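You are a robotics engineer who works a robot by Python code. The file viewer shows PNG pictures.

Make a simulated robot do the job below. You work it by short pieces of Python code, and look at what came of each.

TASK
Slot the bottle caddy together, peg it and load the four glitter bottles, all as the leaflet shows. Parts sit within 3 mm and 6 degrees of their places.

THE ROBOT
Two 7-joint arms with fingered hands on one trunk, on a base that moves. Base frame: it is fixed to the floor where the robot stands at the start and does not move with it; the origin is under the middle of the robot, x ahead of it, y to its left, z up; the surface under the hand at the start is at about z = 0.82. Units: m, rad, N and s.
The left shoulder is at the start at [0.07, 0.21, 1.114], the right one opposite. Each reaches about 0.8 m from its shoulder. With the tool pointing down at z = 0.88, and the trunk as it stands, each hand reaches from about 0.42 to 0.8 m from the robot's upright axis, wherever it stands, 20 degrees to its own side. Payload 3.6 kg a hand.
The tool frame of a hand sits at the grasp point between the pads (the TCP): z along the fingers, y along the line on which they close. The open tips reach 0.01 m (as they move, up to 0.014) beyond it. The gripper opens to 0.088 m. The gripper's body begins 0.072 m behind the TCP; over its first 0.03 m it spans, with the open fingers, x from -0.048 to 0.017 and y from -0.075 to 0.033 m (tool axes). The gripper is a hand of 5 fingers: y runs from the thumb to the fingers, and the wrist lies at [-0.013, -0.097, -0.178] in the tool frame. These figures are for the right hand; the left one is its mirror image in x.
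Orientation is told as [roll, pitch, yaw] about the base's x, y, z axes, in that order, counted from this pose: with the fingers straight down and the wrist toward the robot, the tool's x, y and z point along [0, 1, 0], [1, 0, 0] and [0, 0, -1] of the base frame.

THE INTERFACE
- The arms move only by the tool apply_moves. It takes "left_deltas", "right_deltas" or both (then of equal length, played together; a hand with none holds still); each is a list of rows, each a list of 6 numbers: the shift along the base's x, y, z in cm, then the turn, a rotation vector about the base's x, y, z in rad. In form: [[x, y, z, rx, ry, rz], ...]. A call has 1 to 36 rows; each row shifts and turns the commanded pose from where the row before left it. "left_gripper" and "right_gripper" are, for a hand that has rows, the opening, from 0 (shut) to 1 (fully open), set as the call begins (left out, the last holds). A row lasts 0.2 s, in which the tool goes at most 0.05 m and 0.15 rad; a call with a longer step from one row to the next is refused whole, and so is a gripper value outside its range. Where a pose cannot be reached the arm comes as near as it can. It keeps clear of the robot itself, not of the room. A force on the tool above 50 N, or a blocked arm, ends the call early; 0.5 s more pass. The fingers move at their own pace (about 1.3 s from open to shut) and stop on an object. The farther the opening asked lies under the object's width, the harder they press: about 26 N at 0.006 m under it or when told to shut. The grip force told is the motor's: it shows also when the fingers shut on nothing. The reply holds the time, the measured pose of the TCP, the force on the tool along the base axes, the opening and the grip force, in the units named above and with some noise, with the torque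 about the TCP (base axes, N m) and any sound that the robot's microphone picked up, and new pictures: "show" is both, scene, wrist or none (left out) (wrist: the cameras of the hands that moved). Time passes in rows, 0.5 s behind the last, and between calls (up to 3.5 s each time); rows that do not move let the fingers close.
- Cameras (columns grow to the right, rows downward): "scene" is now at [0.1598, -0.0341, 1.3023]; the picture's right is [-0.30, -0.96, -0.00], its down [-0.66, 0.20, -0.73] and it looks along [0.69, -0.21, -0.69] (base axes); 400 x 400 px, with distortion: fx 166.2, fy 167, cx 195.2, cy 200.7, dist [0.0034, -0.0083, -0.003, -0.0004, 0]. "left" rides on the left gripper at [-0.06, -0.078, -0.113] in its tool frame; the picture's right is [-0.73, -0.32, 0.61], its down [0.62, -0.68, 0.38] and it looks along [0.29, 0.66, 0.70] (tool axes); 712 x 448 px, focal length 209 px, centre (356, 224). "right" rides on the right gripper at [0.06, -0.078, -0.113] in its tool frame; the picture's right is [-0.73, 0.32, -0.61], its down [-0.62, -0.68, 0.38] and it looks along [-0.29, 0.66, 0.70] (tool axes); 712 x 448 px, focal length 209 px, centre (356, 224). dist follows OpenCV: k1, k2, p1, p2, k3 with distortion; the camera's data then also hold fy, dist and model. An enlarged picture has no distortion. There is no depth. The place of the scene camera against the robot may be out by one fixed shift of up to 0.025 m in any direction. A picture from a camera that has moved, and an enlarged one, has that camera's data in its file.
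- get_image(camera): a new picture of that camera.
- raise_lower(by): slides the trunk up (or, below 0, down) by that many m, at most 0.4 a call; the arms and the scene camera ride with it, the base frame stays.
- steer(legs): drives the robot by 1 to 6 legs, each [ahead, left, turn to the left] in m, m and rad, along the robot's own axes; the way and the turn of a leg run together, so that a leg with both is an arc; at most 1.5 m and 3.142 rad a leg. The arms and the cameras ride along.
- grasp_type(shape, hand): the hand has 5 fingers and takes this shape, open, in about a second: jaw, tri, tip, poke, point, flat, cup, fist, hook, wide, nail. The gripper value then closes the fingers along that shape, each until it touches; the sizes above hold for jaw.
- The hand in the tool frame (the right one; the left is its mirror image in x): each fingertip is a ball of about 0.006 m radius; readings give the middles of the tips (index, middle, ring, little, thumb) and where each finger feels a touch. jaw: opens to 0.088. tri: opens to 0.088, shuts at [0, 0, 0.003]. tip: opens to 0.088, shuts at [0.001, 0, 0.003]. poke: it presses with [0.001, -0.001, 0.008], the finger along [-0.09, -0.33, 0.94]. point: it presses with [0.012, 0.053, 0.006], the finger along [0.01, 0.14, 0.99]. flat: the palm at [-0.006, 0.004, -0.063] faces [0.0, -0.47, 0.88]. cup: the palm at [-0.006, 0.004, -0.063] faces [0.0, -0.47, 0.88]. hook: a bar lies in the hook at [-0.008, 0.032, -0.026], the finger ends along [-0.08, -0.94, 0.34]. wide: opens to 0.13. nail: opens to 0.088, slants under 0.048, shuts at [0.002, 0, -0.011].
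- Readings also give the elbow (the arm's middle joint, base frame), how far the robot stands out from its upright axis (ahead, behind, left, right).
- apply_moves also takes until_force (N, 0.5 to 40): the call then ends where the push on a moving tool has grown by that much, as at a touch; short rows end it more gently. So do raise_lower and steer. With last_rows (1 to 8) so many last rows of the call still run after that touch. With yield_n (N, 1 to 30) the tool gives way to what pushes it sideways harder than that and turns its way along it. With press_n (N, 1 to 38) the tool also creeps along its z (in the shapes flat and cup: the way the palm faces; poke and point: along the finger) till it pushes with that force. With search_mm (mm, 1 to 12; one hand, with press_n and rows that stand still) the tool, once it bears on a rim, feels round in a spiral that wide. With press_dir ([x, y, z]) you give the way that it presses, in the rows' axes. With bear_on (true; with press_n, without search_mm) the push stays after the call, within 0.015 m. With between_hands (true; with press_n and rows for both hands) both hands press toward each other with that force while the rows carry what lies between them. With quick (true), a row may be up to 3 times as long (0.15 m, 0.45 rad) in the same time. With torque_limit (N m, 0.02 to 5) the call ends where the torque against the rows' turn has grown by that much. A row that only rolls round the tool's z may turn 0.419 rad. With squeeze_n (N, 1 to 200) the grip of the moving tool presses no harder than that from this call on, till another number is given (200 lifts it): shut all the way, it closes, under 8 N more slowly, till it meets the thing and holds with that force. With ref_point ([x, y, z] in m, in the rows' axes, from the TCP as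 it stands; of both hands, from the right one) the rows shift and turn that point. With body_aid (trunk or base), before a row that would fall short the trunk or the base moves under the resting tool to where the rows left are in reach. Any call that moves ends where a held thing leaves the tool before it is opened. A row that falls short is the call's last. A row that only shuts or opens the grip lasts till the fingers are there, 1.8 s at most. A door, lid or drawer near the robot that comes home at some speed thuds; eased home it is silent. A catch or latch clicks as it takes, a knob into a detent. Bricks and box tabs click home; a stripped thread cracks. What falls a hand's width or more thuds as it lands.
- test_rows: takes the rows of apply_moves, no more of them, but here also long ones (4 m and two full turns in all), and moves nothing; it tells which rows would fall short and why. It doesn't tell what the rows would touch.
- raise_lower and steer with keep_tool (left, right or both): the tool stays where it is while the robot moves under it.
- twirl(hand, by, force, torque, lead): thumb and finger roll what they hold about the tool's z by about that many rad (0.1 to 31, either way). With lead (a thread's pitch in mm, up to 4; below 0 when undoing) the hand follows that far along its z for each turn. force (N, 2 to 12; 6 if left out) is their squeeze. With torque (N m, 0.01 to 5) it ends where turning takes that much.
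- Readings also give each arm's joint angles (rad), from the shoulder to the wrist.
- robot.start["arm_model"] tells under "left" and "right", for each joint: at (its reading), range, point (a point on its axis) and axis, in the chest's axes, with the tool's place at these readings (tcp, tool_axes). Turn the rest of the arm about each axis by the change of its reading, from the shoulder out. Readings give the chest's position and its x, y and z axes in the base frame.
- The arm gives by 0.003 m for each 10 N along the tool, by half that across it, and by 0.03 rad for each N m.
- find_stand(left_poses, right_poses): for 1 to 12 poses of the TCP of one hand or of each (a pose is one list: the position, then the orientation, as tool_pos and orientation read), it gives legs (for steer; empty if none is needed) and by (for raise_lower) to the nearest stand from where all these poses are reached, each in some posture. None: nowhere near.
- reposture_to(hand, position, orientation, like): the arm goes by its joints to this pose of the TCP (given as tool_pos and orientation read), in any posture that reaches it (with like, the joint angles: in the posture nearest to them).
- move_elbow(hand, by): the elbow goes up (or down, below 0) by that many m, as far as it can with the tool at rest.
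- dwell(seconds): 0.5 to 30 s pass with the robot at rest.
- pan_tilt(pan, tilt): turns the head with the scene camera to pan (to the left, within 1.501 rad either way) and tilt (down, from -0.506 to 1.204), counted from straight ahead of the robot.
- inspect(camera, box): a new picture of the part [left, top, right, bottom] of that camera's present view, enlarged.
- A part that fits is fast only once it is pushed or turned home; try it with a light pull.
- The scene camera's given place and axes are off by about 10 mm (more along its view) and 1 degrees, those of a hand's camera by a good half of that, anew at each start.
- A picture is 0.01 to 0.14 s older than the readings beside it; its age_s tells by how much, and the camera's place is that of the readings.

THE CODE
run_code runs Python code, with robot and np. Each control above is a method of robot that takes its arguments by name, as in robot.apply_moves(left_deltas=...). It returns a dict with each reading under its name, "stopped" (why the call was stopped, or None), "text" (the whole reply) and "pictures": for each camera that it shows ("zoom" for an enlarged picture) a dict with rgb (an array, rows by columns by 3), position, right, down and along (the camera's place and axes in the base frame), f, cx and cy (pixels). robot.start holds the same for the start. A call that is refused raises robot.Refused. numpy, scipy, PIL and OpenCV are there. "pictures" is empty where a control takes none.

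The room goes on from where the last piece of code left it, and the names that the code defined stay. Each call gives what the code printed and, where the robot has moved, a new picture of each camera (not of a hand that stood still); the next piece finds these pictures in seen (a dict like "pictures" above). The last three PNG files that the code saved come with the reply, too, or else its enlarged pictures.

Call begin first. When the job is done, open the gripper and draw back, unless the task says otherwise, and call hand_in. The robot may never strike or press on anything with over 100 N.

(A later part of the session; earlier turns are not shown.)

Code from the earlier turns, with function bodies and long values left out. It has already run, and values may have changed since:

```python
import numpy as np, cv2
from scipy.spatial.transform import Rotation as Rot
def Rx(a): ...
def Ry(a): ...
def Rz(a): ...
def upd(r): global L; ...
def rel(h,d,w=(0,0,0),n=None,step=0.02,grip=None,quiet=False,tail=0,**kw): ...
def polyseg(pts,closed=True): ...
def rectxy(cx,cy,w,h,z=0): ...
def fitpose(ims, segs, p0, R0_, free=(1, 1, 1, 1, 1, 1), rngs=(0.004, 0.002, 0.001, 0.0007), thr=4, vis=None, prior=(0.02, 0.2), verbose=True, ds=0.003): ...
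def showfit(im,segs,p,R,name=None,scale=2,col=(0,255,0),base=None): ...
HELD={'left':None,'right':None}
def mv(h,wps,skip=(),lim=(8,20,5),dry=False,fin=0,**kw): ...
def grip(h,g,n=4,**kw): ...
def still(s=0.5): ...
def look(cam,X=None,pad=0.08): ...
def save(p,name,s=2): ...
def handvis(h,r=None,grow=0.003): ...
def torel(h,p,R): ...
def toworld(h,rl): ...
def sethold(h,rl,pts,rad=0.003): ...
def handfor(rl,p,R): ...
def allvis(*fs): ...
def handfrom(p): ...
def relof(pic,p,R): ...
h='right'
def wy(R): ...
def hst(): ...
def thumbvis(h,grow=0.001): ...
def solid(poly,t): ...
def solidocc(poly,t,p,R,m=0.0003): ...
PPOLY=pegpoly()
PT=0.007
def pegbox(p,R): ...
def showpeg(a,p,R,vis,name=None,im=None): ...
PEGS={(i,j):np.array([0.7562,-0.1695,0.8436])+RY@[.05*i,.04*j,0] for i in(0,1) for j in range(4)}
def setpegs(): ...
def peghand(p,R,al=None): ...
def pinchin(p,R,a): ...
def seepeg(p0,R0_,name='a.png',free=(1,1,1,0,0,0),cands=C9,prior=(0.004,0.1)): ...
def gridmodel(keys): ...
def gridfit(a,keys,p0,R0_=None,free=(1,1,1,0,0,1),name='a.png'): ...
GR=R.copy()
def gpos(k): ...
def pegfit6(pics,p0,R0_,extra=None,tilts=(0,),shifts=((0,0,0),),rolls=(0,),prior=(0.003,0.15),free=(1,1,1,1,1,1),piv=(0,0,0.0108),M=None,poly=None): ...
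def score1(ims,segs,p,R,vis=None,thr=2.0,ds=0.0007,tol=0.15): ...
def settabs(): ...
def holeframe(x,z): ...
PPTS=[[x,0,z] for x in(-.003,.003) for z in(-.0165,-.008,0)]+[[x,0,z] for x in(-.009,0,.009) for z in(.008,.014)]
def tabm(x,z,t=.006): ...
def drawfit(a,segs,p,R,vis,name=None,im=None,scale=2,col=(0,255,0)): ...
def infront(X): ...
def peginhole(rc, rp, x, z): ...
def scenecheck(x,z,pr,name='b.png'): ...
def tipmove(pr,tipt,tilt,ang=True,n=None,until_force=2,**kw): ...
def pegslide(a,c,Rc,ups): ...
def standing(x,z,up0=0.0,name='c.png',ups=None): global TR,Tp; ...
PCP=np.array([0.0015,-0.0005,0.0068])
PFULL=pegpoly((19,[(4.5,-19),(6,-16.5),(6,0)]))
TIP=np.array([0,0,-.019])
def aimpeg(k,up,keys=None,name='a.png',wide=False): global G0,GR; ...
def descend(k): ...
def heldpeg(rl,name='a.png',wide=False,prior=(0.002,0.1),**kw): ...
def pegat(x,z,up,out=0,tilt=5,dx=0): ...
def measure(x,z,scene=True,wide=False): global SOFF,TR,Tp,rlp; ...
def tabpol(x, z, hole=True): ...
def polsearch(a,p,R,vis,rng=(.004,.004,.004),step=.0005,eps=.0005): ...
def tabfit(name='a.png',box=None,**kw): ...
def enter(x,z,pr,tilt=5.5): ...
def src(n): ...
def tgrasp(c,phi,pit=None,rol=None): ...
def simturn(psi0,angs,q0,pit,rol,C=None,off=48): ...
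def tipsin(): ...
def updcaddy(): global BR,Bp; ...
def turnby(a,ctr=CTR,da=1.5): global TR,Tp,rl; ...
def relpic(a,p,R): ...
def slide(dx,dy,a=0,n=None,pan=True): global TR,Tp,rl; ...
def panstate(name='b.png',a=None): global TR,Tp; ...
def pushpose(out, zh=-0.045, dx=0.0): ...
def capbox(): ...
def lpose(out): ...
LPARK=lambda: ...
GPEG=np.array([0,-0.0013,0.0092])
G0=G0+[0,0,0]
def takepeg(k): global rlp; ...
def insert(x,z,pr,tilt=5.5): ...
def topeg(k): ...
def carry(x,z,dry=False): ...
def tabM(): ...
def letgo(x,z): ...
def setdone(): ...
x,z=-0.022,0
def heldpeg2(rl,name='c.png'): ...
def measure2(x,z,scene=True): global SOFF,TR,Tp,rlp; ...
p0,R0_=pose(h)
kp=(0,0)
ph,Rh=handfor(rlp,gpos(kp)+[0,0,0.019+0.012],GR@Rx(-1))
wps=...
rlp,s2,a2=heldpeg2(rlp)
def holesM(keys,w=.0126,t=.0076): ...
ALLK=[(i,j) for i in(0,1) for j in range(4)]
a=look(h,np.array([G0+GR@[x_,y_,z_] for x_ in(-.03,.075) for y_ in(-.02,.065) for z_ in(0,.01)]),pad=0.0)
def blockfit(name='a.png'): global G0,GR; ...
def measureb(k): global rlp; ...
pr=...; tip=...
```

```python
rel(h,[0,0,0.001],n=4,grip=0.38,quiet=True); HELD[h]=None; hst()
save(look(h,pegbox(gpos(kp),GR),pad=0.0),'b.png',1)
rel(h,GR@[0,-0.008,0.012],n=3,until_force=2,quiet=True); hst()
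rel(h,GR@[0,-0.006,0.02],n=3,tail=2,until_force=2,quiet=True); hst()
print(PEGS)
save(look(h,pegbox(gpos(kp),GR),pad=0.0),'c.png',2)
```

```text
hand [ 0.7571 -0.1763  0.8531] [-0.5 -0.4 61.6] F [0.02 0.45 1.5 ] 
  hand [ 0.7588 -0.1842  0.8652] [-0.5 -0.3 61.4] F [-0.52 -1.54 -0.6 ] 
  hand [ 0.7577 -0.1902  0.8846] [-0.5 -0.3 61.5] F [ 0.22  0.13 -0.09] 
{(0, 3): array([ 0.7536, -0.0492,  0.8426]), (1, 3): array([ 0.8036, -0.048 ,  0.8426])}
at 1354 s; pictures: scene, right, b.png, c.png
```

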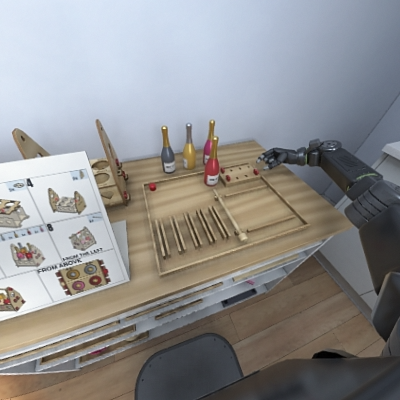

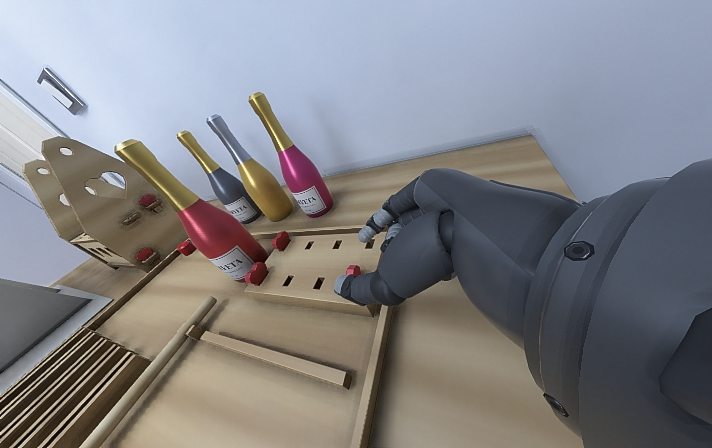

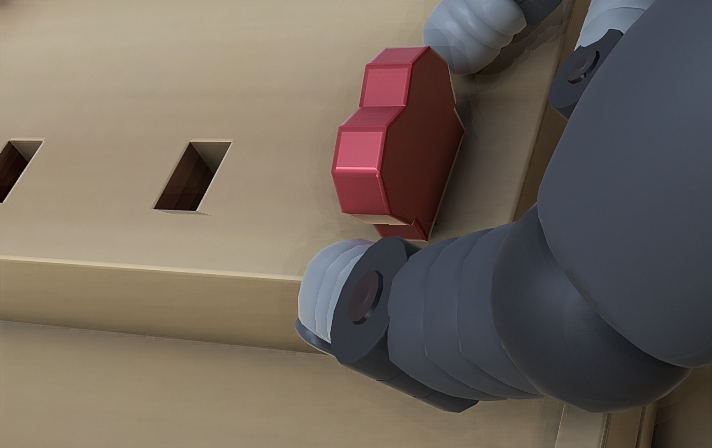

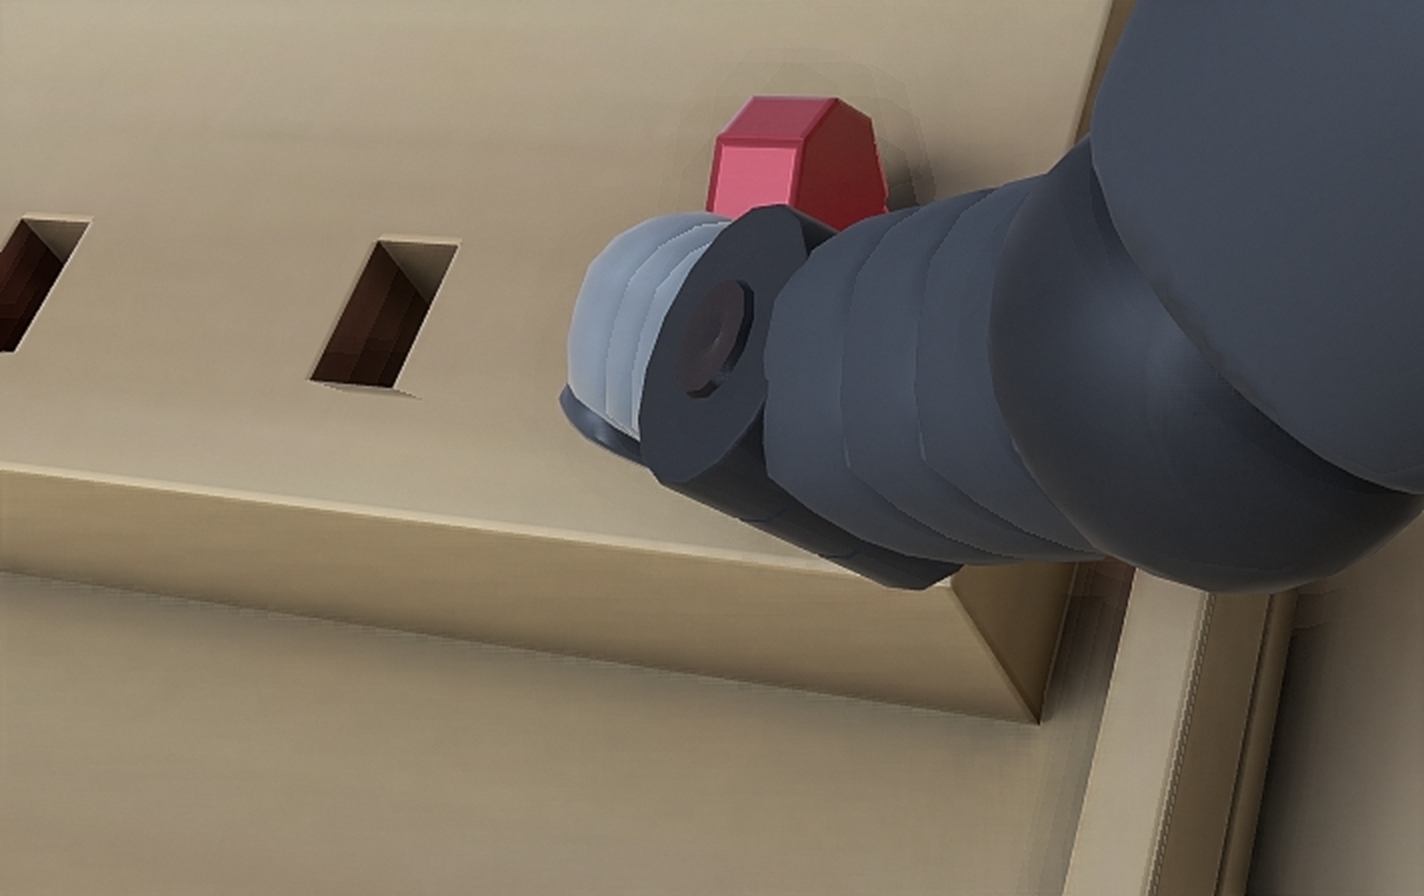

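```python
PEGS[kp]=gpos(kp); setpegs()
def aimpeg(k,up,keys=None,name='a.png',wide=False):
    global G0,GR
    js=[j for j in range(4) if abs(j-k[1])<=2]
    a=look(h,np.array([G0+GR@[x_,y_,z_] for x_ in(-.018,.068) for y_ in(0.04*js[0]-.012,0.04*js[-1]+.012) for z_ in(0,.02)]),pad=0.0)
    keys=[q for q in PEGS if q[1] in js]; H=holesM([q for q in ALLK if q not in PEGS and q[1] in js],.013,.008); GM=gridmodel(keys)
    M=lambda cam:GM(cam)+H; best=None
    for d in [(0,0,0),(.002,0,0),(-.002,0,0),(0,.002,0),(0,-.002,0)]:
        p,R=G0+d,GR
        for it in range(2):
            vis=allvis(*[solidocc(PPOLY,PT,p+R@[0.05*i,0.04*j,0],R) for i,j in keys],thumbvis(h,grow=0.001),handvis(h,grow=0.0))
            p,R=fitpose([a],M,p,R,free=(1,1,1,0,0,1),vis=vis,thr=2.5,verbose=False,ds=0.001,rngs=(.002,.0012,.0007,.0005) if it==0 else (.0007,.0005),prior=(0.01,0.1))
        s=score1([a],M,p,R,vis,ds=0.001,tol=0.35)
        if best is None or s[0]>best[0][0]: best=(s,p,R,vis)
        if s[0]>0.7*s[1]: break
    s,p,R,vis=best
    if name: drawfit(a,M,p,R,vis,name)
    assert s[0]>0.5*s[1] and np.linalg.norm(p-G0)<0.006,(s,p-G0); G0,GR=p,R
    hp_,hR_=handfrom(a); pt,Rt=peghand(gpos(k),GR); d=pt+[0,0,up]-hp_; w=Rot.from_matrix(Rt@hR_.T).as_rotvec()
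    print(' grid',s,G0.round(4),wy(GR)[0],'d',(d*1000).round(1),'w',np.degrees(w).round(2),'pinch in peg',(pinchin(gpos(k),GR,a)*1000).round(1))
    return d,w
print(GPEG)
rel(h,[0,0,0.015],n=2,tail=0,quiet=True)
topeg(kp); descend(kp)
```

```text
[ 0.     -0.0013  0.0092]
check {'hand': (14, 'peg00', 39), 'arm': (133, 'tray'), 'held': (999,), 'margin': 0.19, 'err': 0.0001, 'q': array([ 1.14,  1.2 , -1.13,  1.16,  2.13, -0.88, -0.13])} 
t=1356.9 stop=None baseT=(0.165,0.253,-0.6) chest_z=1.0785
 right: p=[ 0.7606 -0.1755  0.8874] ypr=[-1.7 -3.3 36.2] F=[ 0.5 -0.7  0.4] M=[-0.05 -0.01  0.01] gap=0.034 gf=0.0 el=[ 0.357 -0.235  1.03 ] q=[ 1.12  1.2  -1.1   1.17  2.11 -0.89 -0.11]
  | stops so far: 1
  arm clear (157, 'tray')
 grid (171, 178) [ 0.7577 -0.1706  0.8432] 1.24 d [ -0.8  -0.5 -19.2] w [-0.14 -0.27  0.3 ] pinch in peg [ 0.8 -0.8 40.4]
 grid (176, 184) [ 0.7578 -0.1703  0.8428] 1.13 d [ -1.1   0.1 -12.8] w [ 0.02  0.03 -0.25] pinch in peg [ 1.  -1.4 22. ]
 grid (203, 225) [ 0.7573 -0.1704  0.8417] 1.18 d [-0.2  0.3  0.1] w [ 0.01 -0.02 -0.3 ] pinch in peg [ 0.2 -1.6  9.1]
at 1360 s; pictures: scene, right, a.png
```

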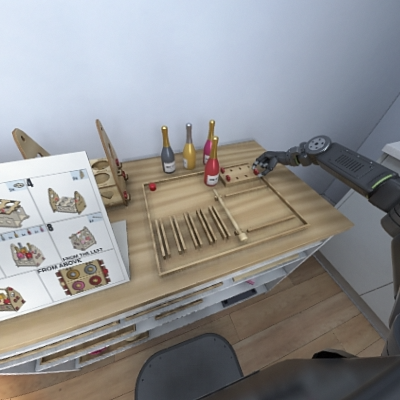

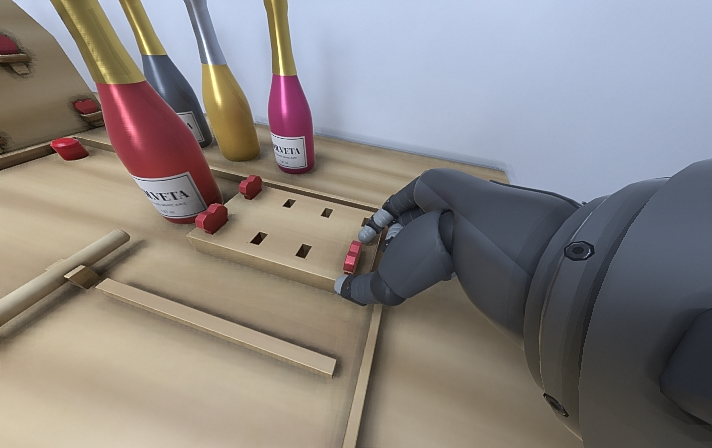

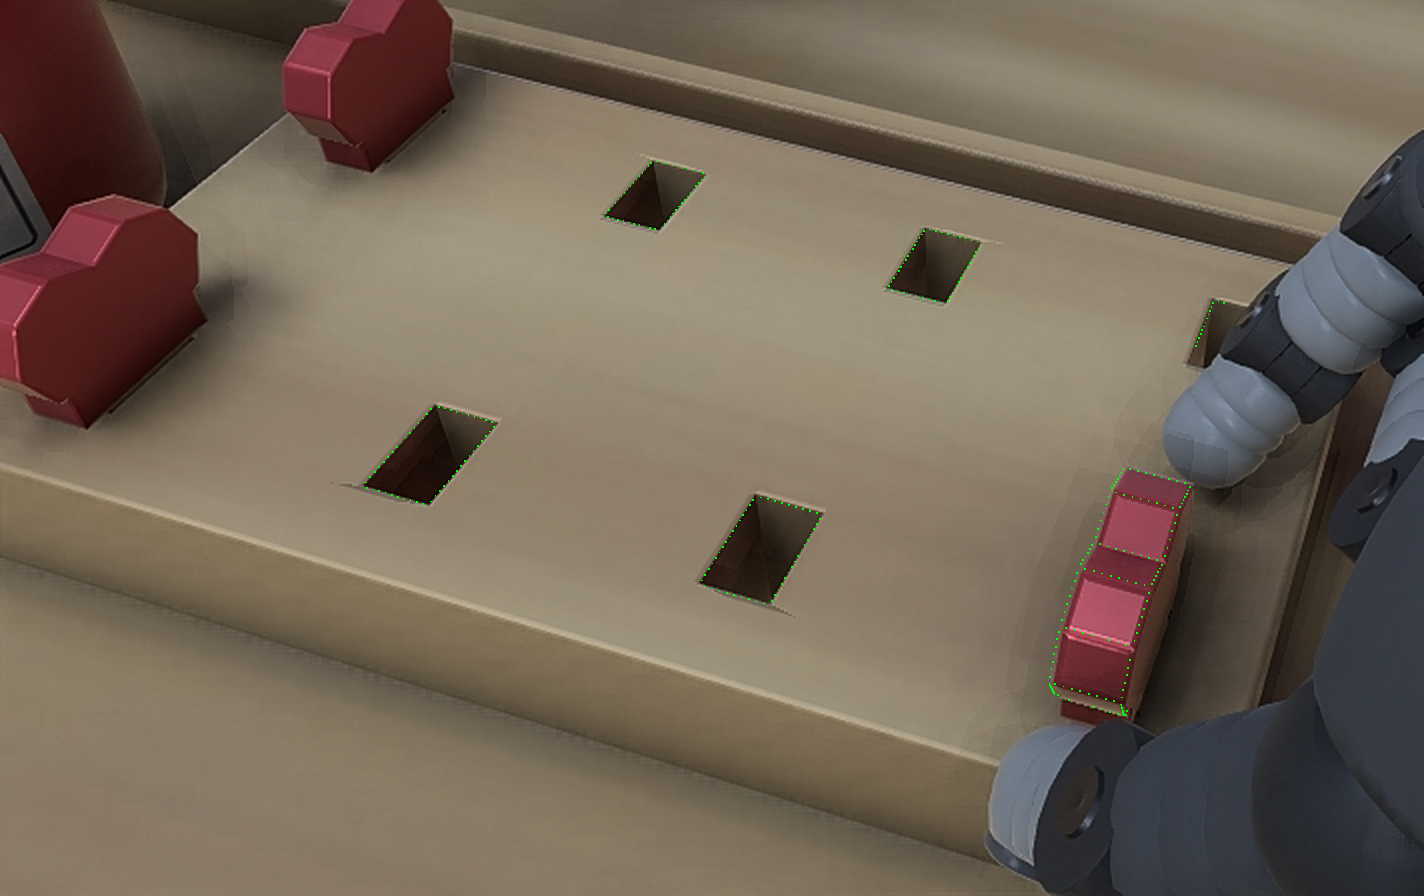

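```python
def takepeg(k,sq=5):
    global rlp
    grip(h,0.0,n=8,squeeze_n=sq,quiet=True); t=L[h+'_touch']; assert t[0] is not None and t[4] is not None and all(x is None for x in t[1:4])
    rlp=torel(h,gpos(k),GR); rlp=(PCP-rlp[1]@[-.001,-.001,.002],rlp[1]@Ry(-4))
    rel(h,[0,0,0.006],n=3,tail=0,until_force=3,quiet=True); r=rel(h,[0,0,0.028],n=5,tail=1,until_force=3,quiet=True); assert not r['stopped']
    PEGS.pop(k); setpegs(); rlp,s,a=heldpeg(rlp,'c.png'); sethold(h,rlp,PPTS,0.0035); assert s[0]>0.65*s[1]
    return (rlp[1].T@(PCP-rlp[0]))
Tp=np.array([0.8328,0.4150,0.9158]); TR=Rz(1.4)
g=takepeg(kp); print(g)
if 0.0008<g[2]<0.005 and abs(g[1])<0.0022:
    carry(x,z); pr,tip=measure(x,z,scene=False)
```

```text
held (107, 131) [ 0.7579 -0.1707  0.8829] [ 0.7 -3.7 -2.2] pinch [-0.3 -1.9  1.6] turned [-2.4  0.4 -0.4] gap 0.0151 [[1.3, 8.5, 2.9], [0.9, -10.7, 2.9]]
[-0.0003 -0.0019  0.0016]
check {'hand': (43, 'ER', 23), 'arm': (124, 'red'), 'held': (29, 'block'), 'margin': 0.44, 'err': 0.0002, 'q': array([ 1.38,  0.54, -1.25,  1.62,  1.12, -0.86,  1.39])} 
t=1371.7 stop=None baseT=(0.165,0.253,-0.6) chest_z=1.0791
 right: p=[0.781  0.2648 0.9779] ypr=[-1.   0.5 45.1] F=[-0.1  0.2 -0.2] M=[0.   0.   0.04] gap=0.015 gf=5.0 el=[ 0.505 -0.099  1.039] q=[ 1.39  0.55 -1.27  1.62  1.12 -0.86  1.4 ]
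  | right_touch: [[0.0017, 0.0087, 0.0033], -, -, -, [0.0007, -0.0109, 0.0023]]
  | stops so far: 1
  arm clear (126, 'red')
check {'hand': (12, 'ER', 23), 'arm': (108, 'red'), 'held': (8, 'tab2R'), 'margin': 0.57, 'err': 0.0002, 'q': array([ 1.37,  0.4 , -1.3 ,  1.41,  1.11, -0.78,  1.33])} 
t=1374.6 stop=None baseT=(0.165,0.253,-0.6) chest_z=1.0791
 right: p=[0.8134 0.2974 0.9471] ypr=[-0.3 -0.2 45.5] F=[-0.1  1.5  0.4] M=[ 0.02 -0.01  0.  ] gap=0.015 gf=5.3 el=[ 0.523 -0.057  1.026] q=[ 1.36  0.4  -1.29  1.41  1.1  -0.78  1.32]
  | right_touch: [[0.0013, 0.0083, 0.0029], -, -, -, [0.0011, -0.0109, 0.0021]]
  | stops so far: 1
  arm clear (110, 'red')
  tabs (59, 59) 0.42 [0.8333 0.4145 0.9157] [ 1.3 -0.1 -0. ]
  held (104, 127) [0.814  0.3045 0.9421] [ 1.4 -1.2  5. ] pinch [-0.7 -1.8  1.2] turned [-2.1 -1.  -0.2] gap 0.015 [[0.8, 8.9, 2.5], [0.8, -11.4, 2.4]]
  TIP [  0.5 -12.6   7.5] peg ypr [ 0.  -1.2  5. ]
at 1375 s; pictures: scene, right, a.png, c.png
```

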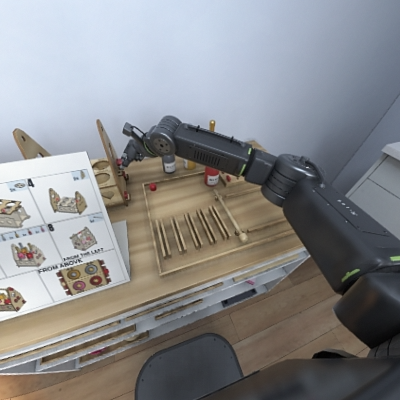

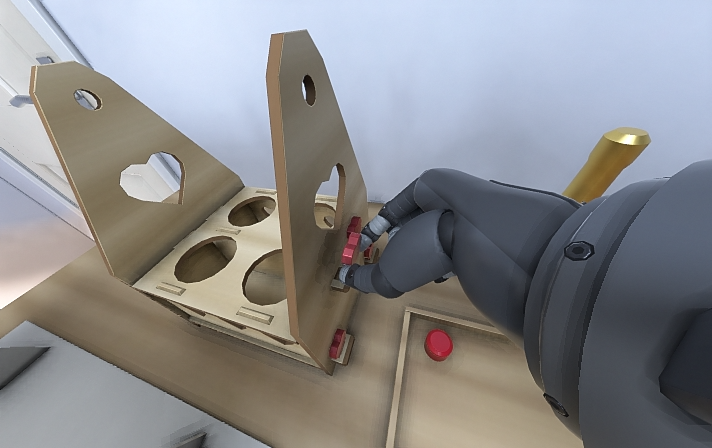

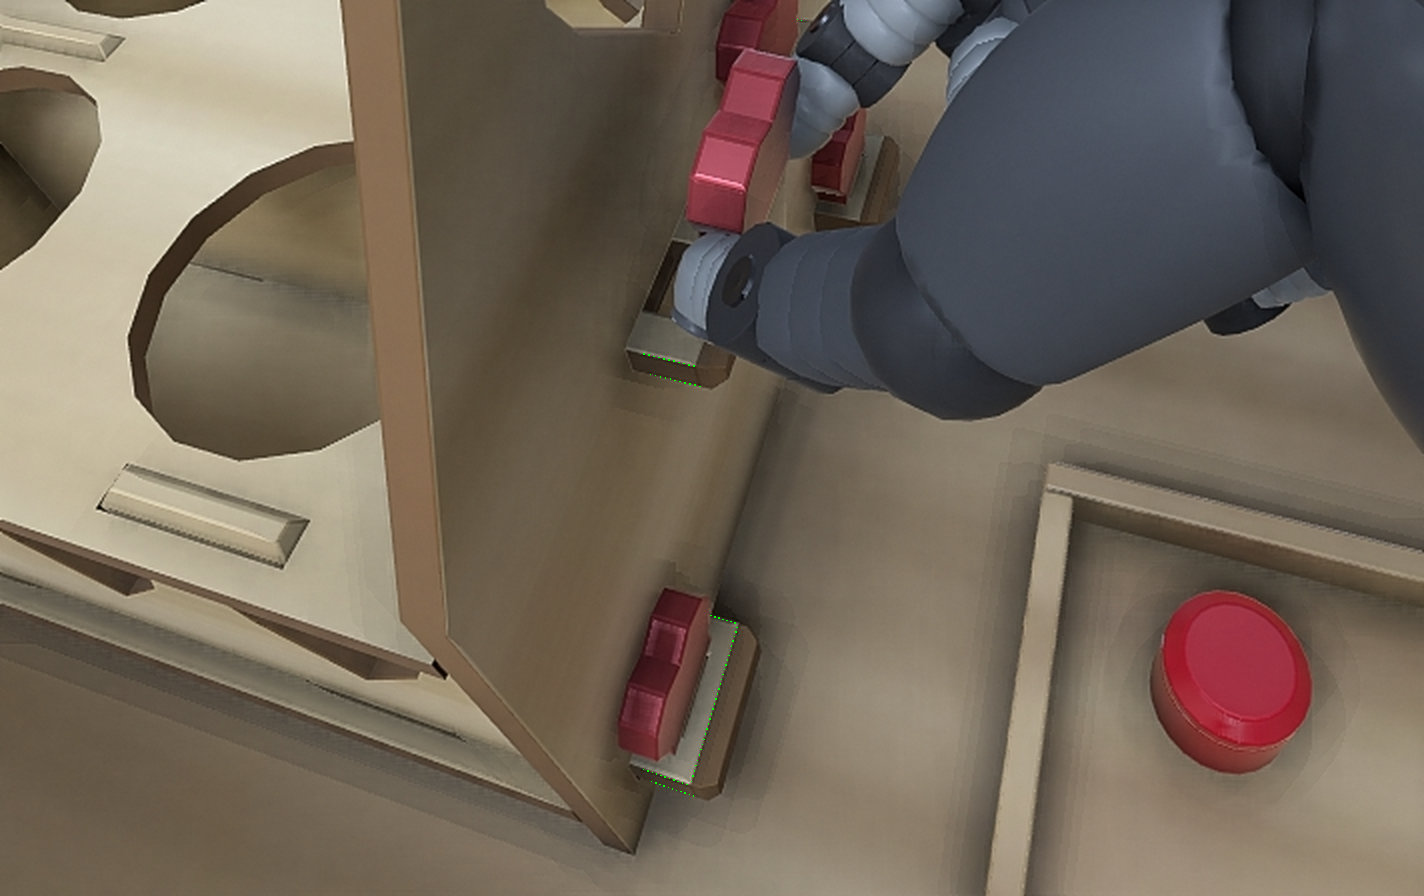

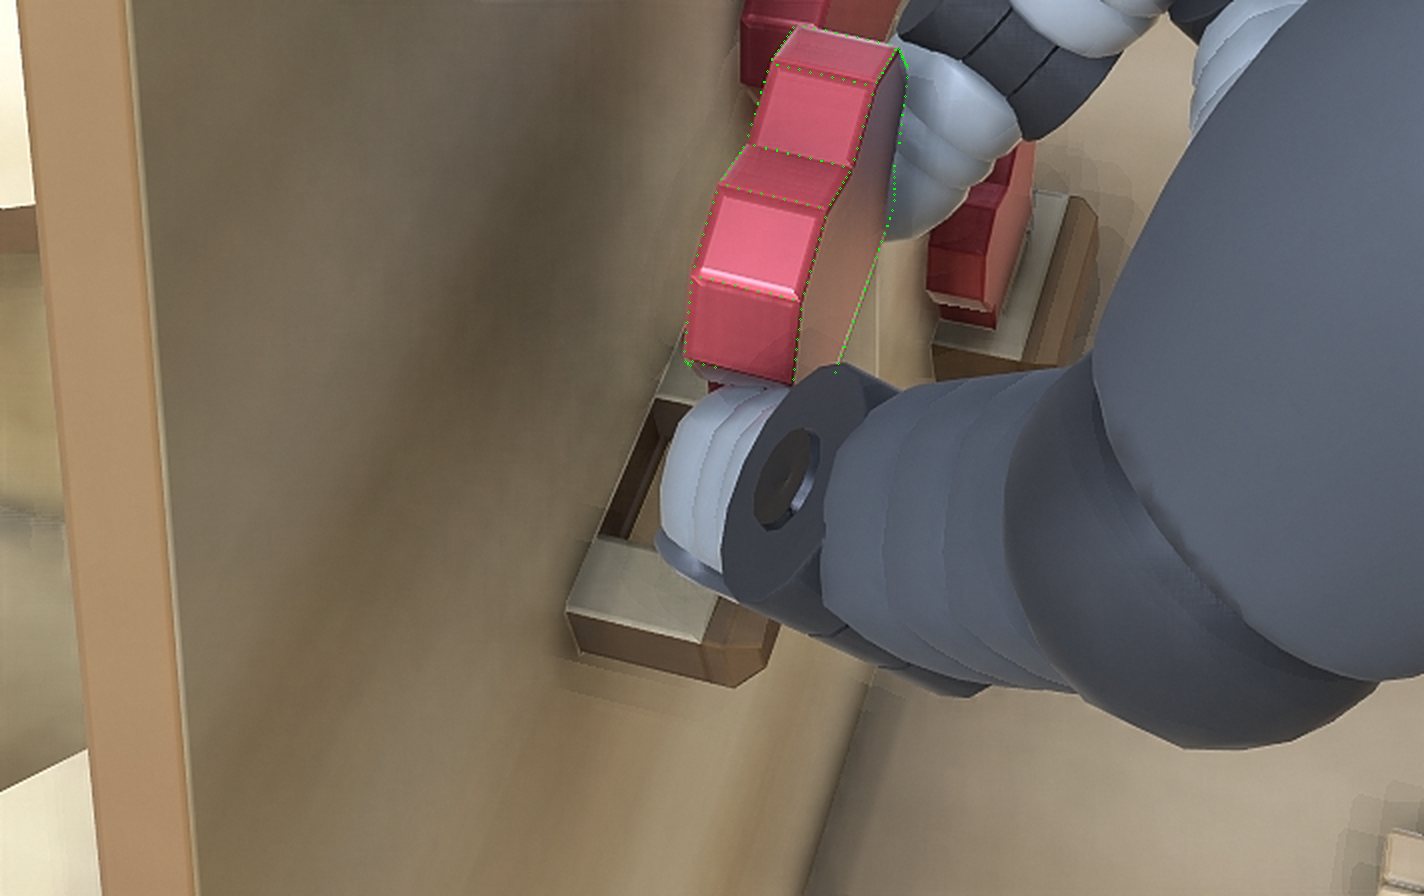

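```python
tipmove(pr,[0,-0.0009,0.0035],6); assert not L['stopped']; pr,tip=measure2(x,z,scene=False)
assert abs(tip[0])<0.003 and abs(tip[1]+0.001)<0.002
pr=tipmove(pr,[0,-0.0001,0.0012],6,until_force=2.5); pr,tip=measure2(x,z,scene=True)
```

```text
hand [0.8135 0.3084 0.9422] [-0.2  1.2 46.1] F [ 0.25 -0.09  0.27] 
  tabs (45, 45) 0.42 [0.8335 0.4152 0.9159] [1.4 0.1 0. ]
  held (110, 136) [0.8122 0.3159 0.9398] [2.1 2.6 6.3] pinch [ 0.8 -1.5 -0.1] turned [0.5 2.6 0.3] gap 0.015
  TIP [-2.5 -1.4  5.1] peg ypr [0.7 2.5 6.3]
  hand [0.8129 0.3103 0.94  ] [-1.2 -1.4 46.2] F [-0.16 -0.4  -0.11] 
  tabs (43, 49) 0.4 [0.832  0.4151 0.9184] [ 1.6  0.  -0.1]
  held (110, 136) [0.8136 0.3181 0.9365] [ 0.6 -1.9  5.8] pinch [-0.1 -1.7  0.6] turned [-0.4 -2.  -0.2] gap 0.015
  TIP [ 1.5  0.8 -0.9] peg ypr [-1.  -2.   5.9]
  scene (63, 85) [ 0.  -1.3 -4.2]
at 1378 s; pictures: scene, right, a.png, c.png, b.png
```

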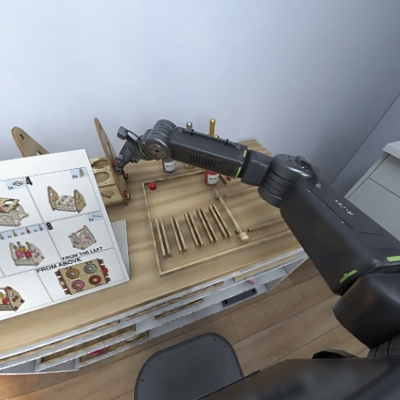

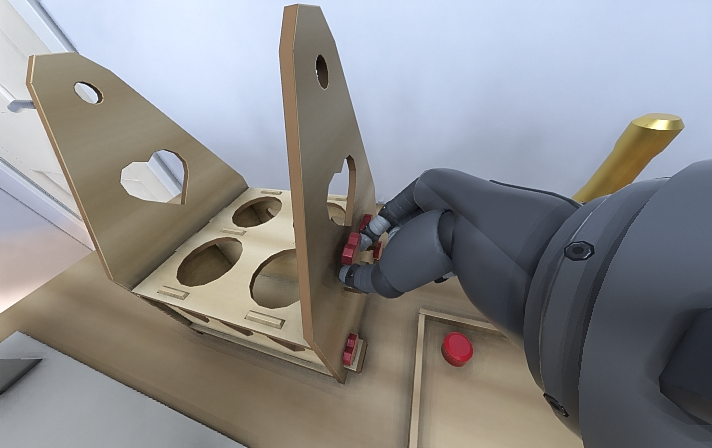

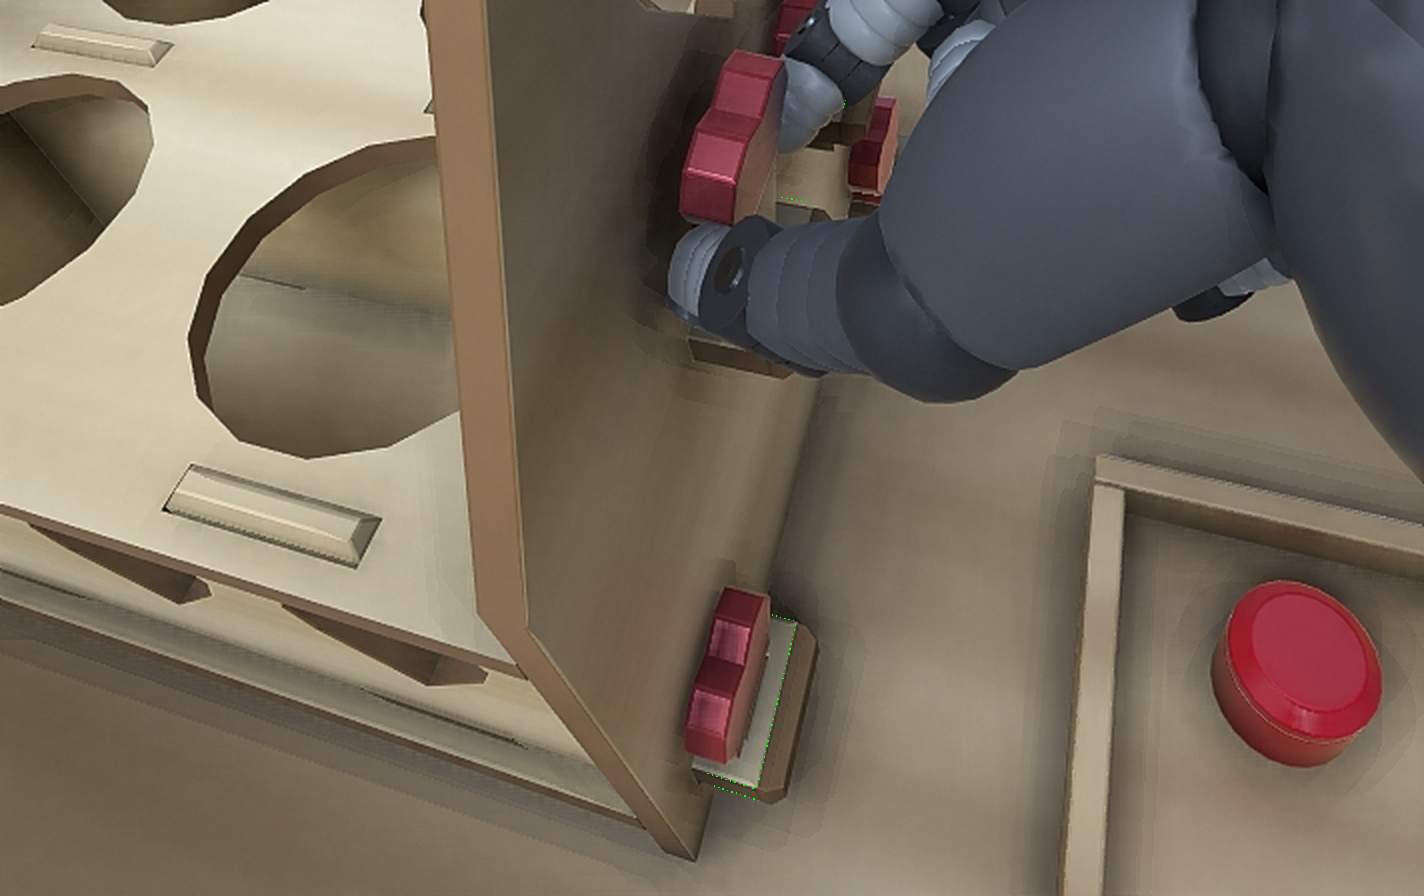

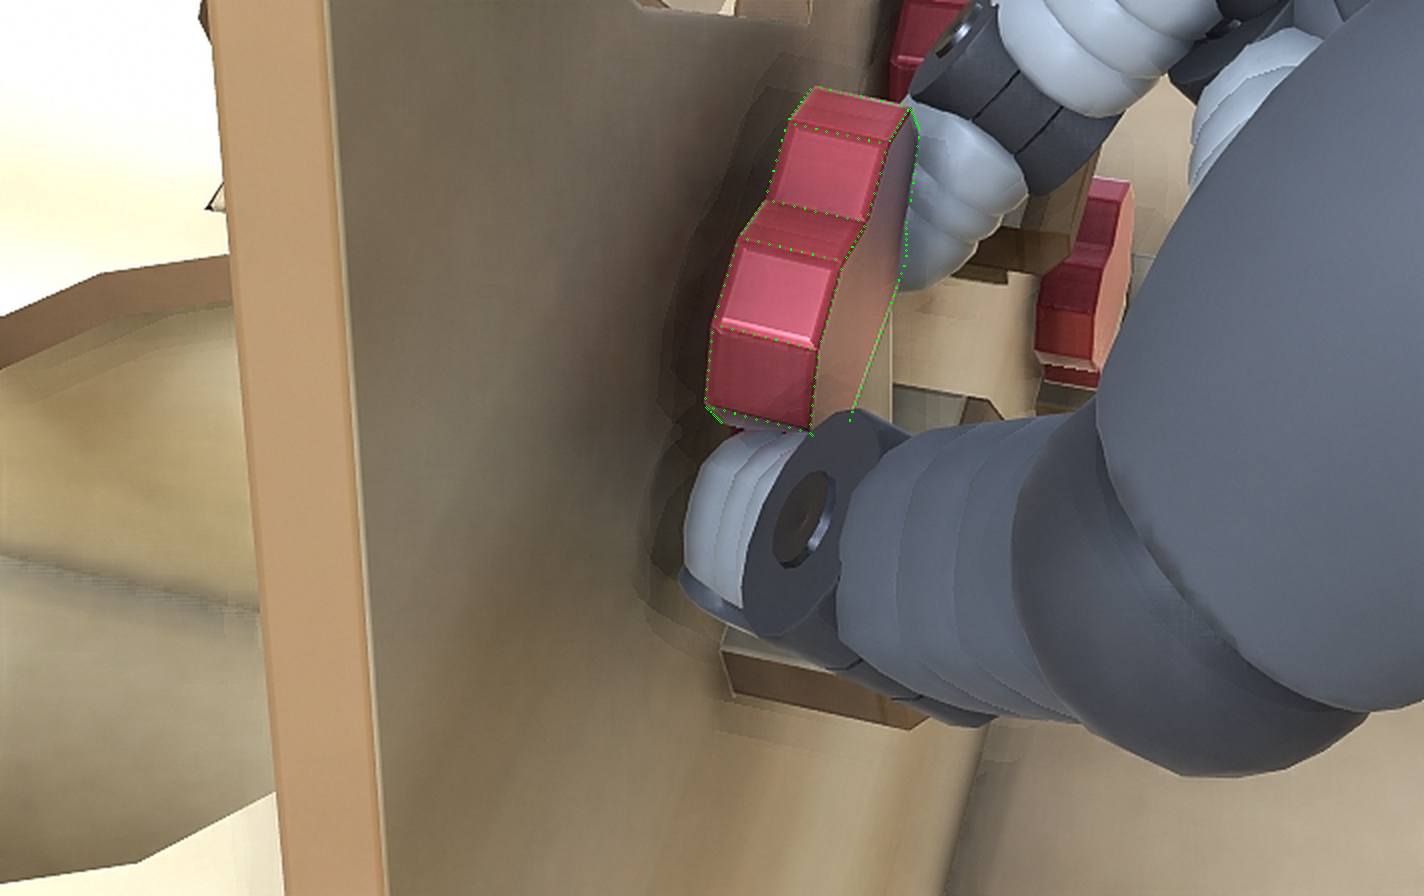

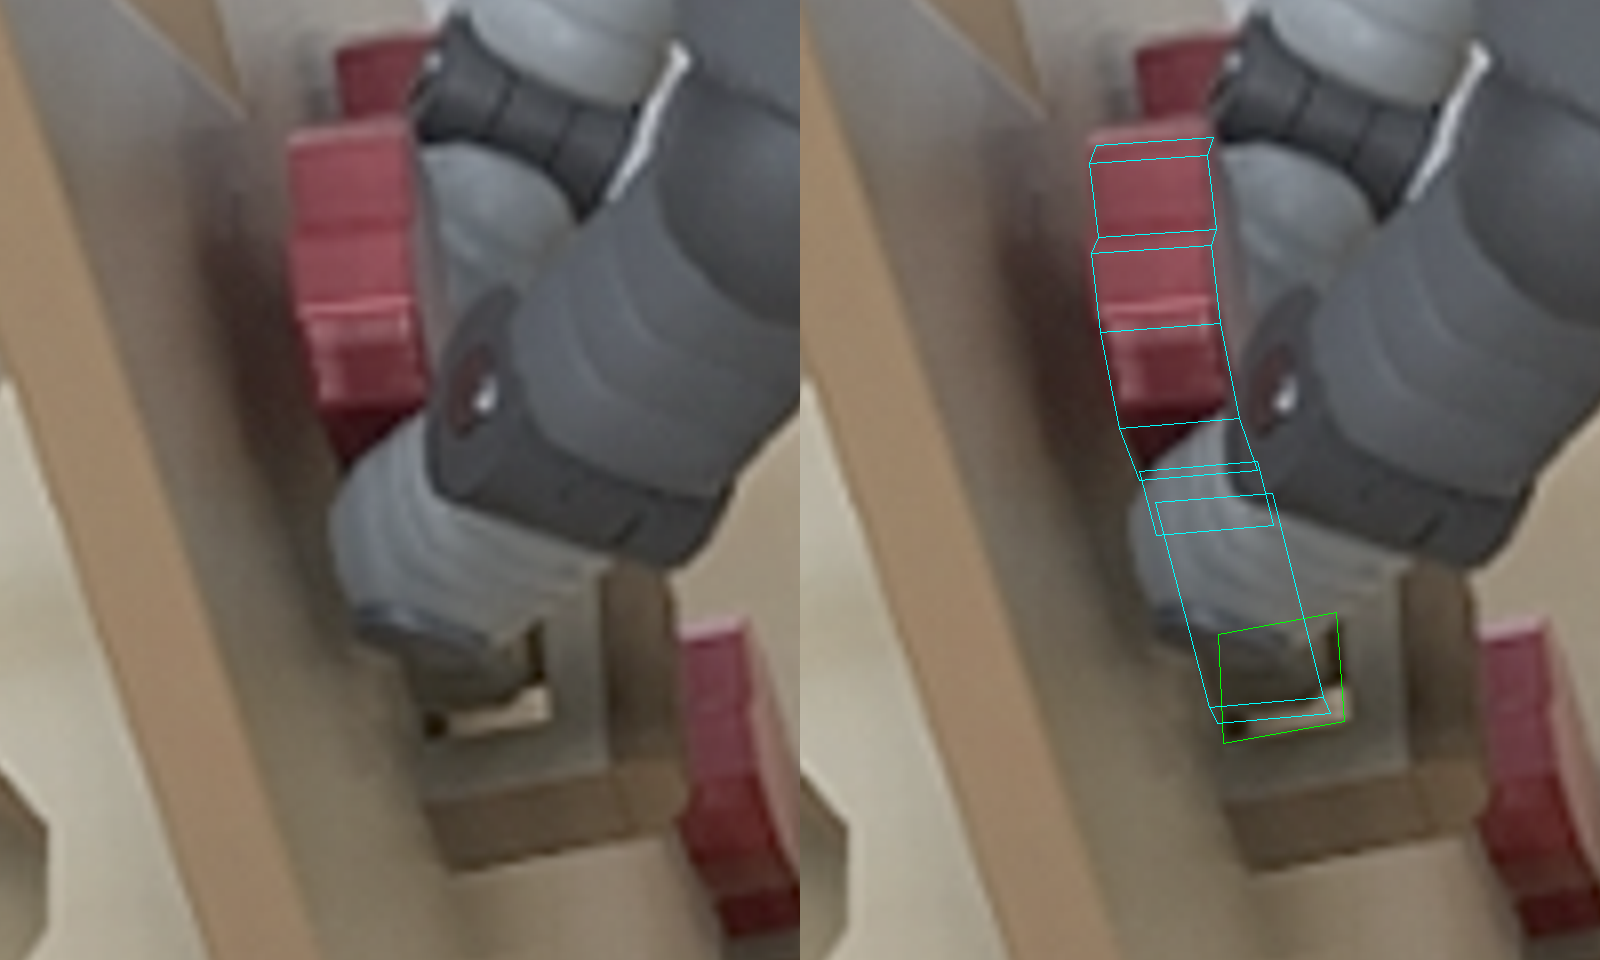

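```python
Tp=np.array([0.8330,0.4150,0.9160])
rel(h,TR@[-0.0003,-0.0003,-0.0045],n=5,tail=2,until_force=2.5,quiet=True); hst(); st=L['stopped']
pr,tip=measure2(x,z,scene=False)
if not st and tip[2]<-0.0018 and abs(tip[0])<0.002 and abs(tip[1])<0.0015:
    rel(h,TR@[0,0.0003,-0.0065],n=6,tail=3,until_force=4,quiet=True); hst()
    pr,tip=measure2(x,z)
else: scenecheck(x,z,pr)
```

```text
hand [0.8134 0.31   0.9349] [-1.2 -1.4 46.4] F [-0.01  0.43  0.18] 
  tabs (47, 60) 0.37 [0.8332 0.415  0.9195] [ 1.7  0.1 -0.1]
  held (108, 138) [0.8141 0.318  0.9311] [ 1.8 -1.1  6. ] pinch [ 0.4 -1.5  0.6] turned [0.3 1.  1. ] gap 0.0149
  TIP [ 0.4  0.9 -7.5] peg ypr [ 0.1 -1.2  6.1]
  hand [0.8124 0.3095 0.9299] [-1.2 -1.4 46.4] F [-0.37  0.13 -0.49] 
  tabs (50, 60) 0.28 [0.8332 0.4139 0.9157] [ 1.6  0.1 -0. ]
  held (107, 133) [0.8141 0.3163 0.9246] [ 1.5 -2.1  7. ] pinch [-0.1 -1.6  0.6] turned [ 0.8 -1.1 -0.2] gap 0.0149
  TIP [  0.9   0.6 -10. ] peg ypr [-0.1 -2.2  7. ]
  scene (34, 85) [ 0.   1.  -1.4]
at 1382 s; pictures: scene, right, a.png, c.png, b.png
```

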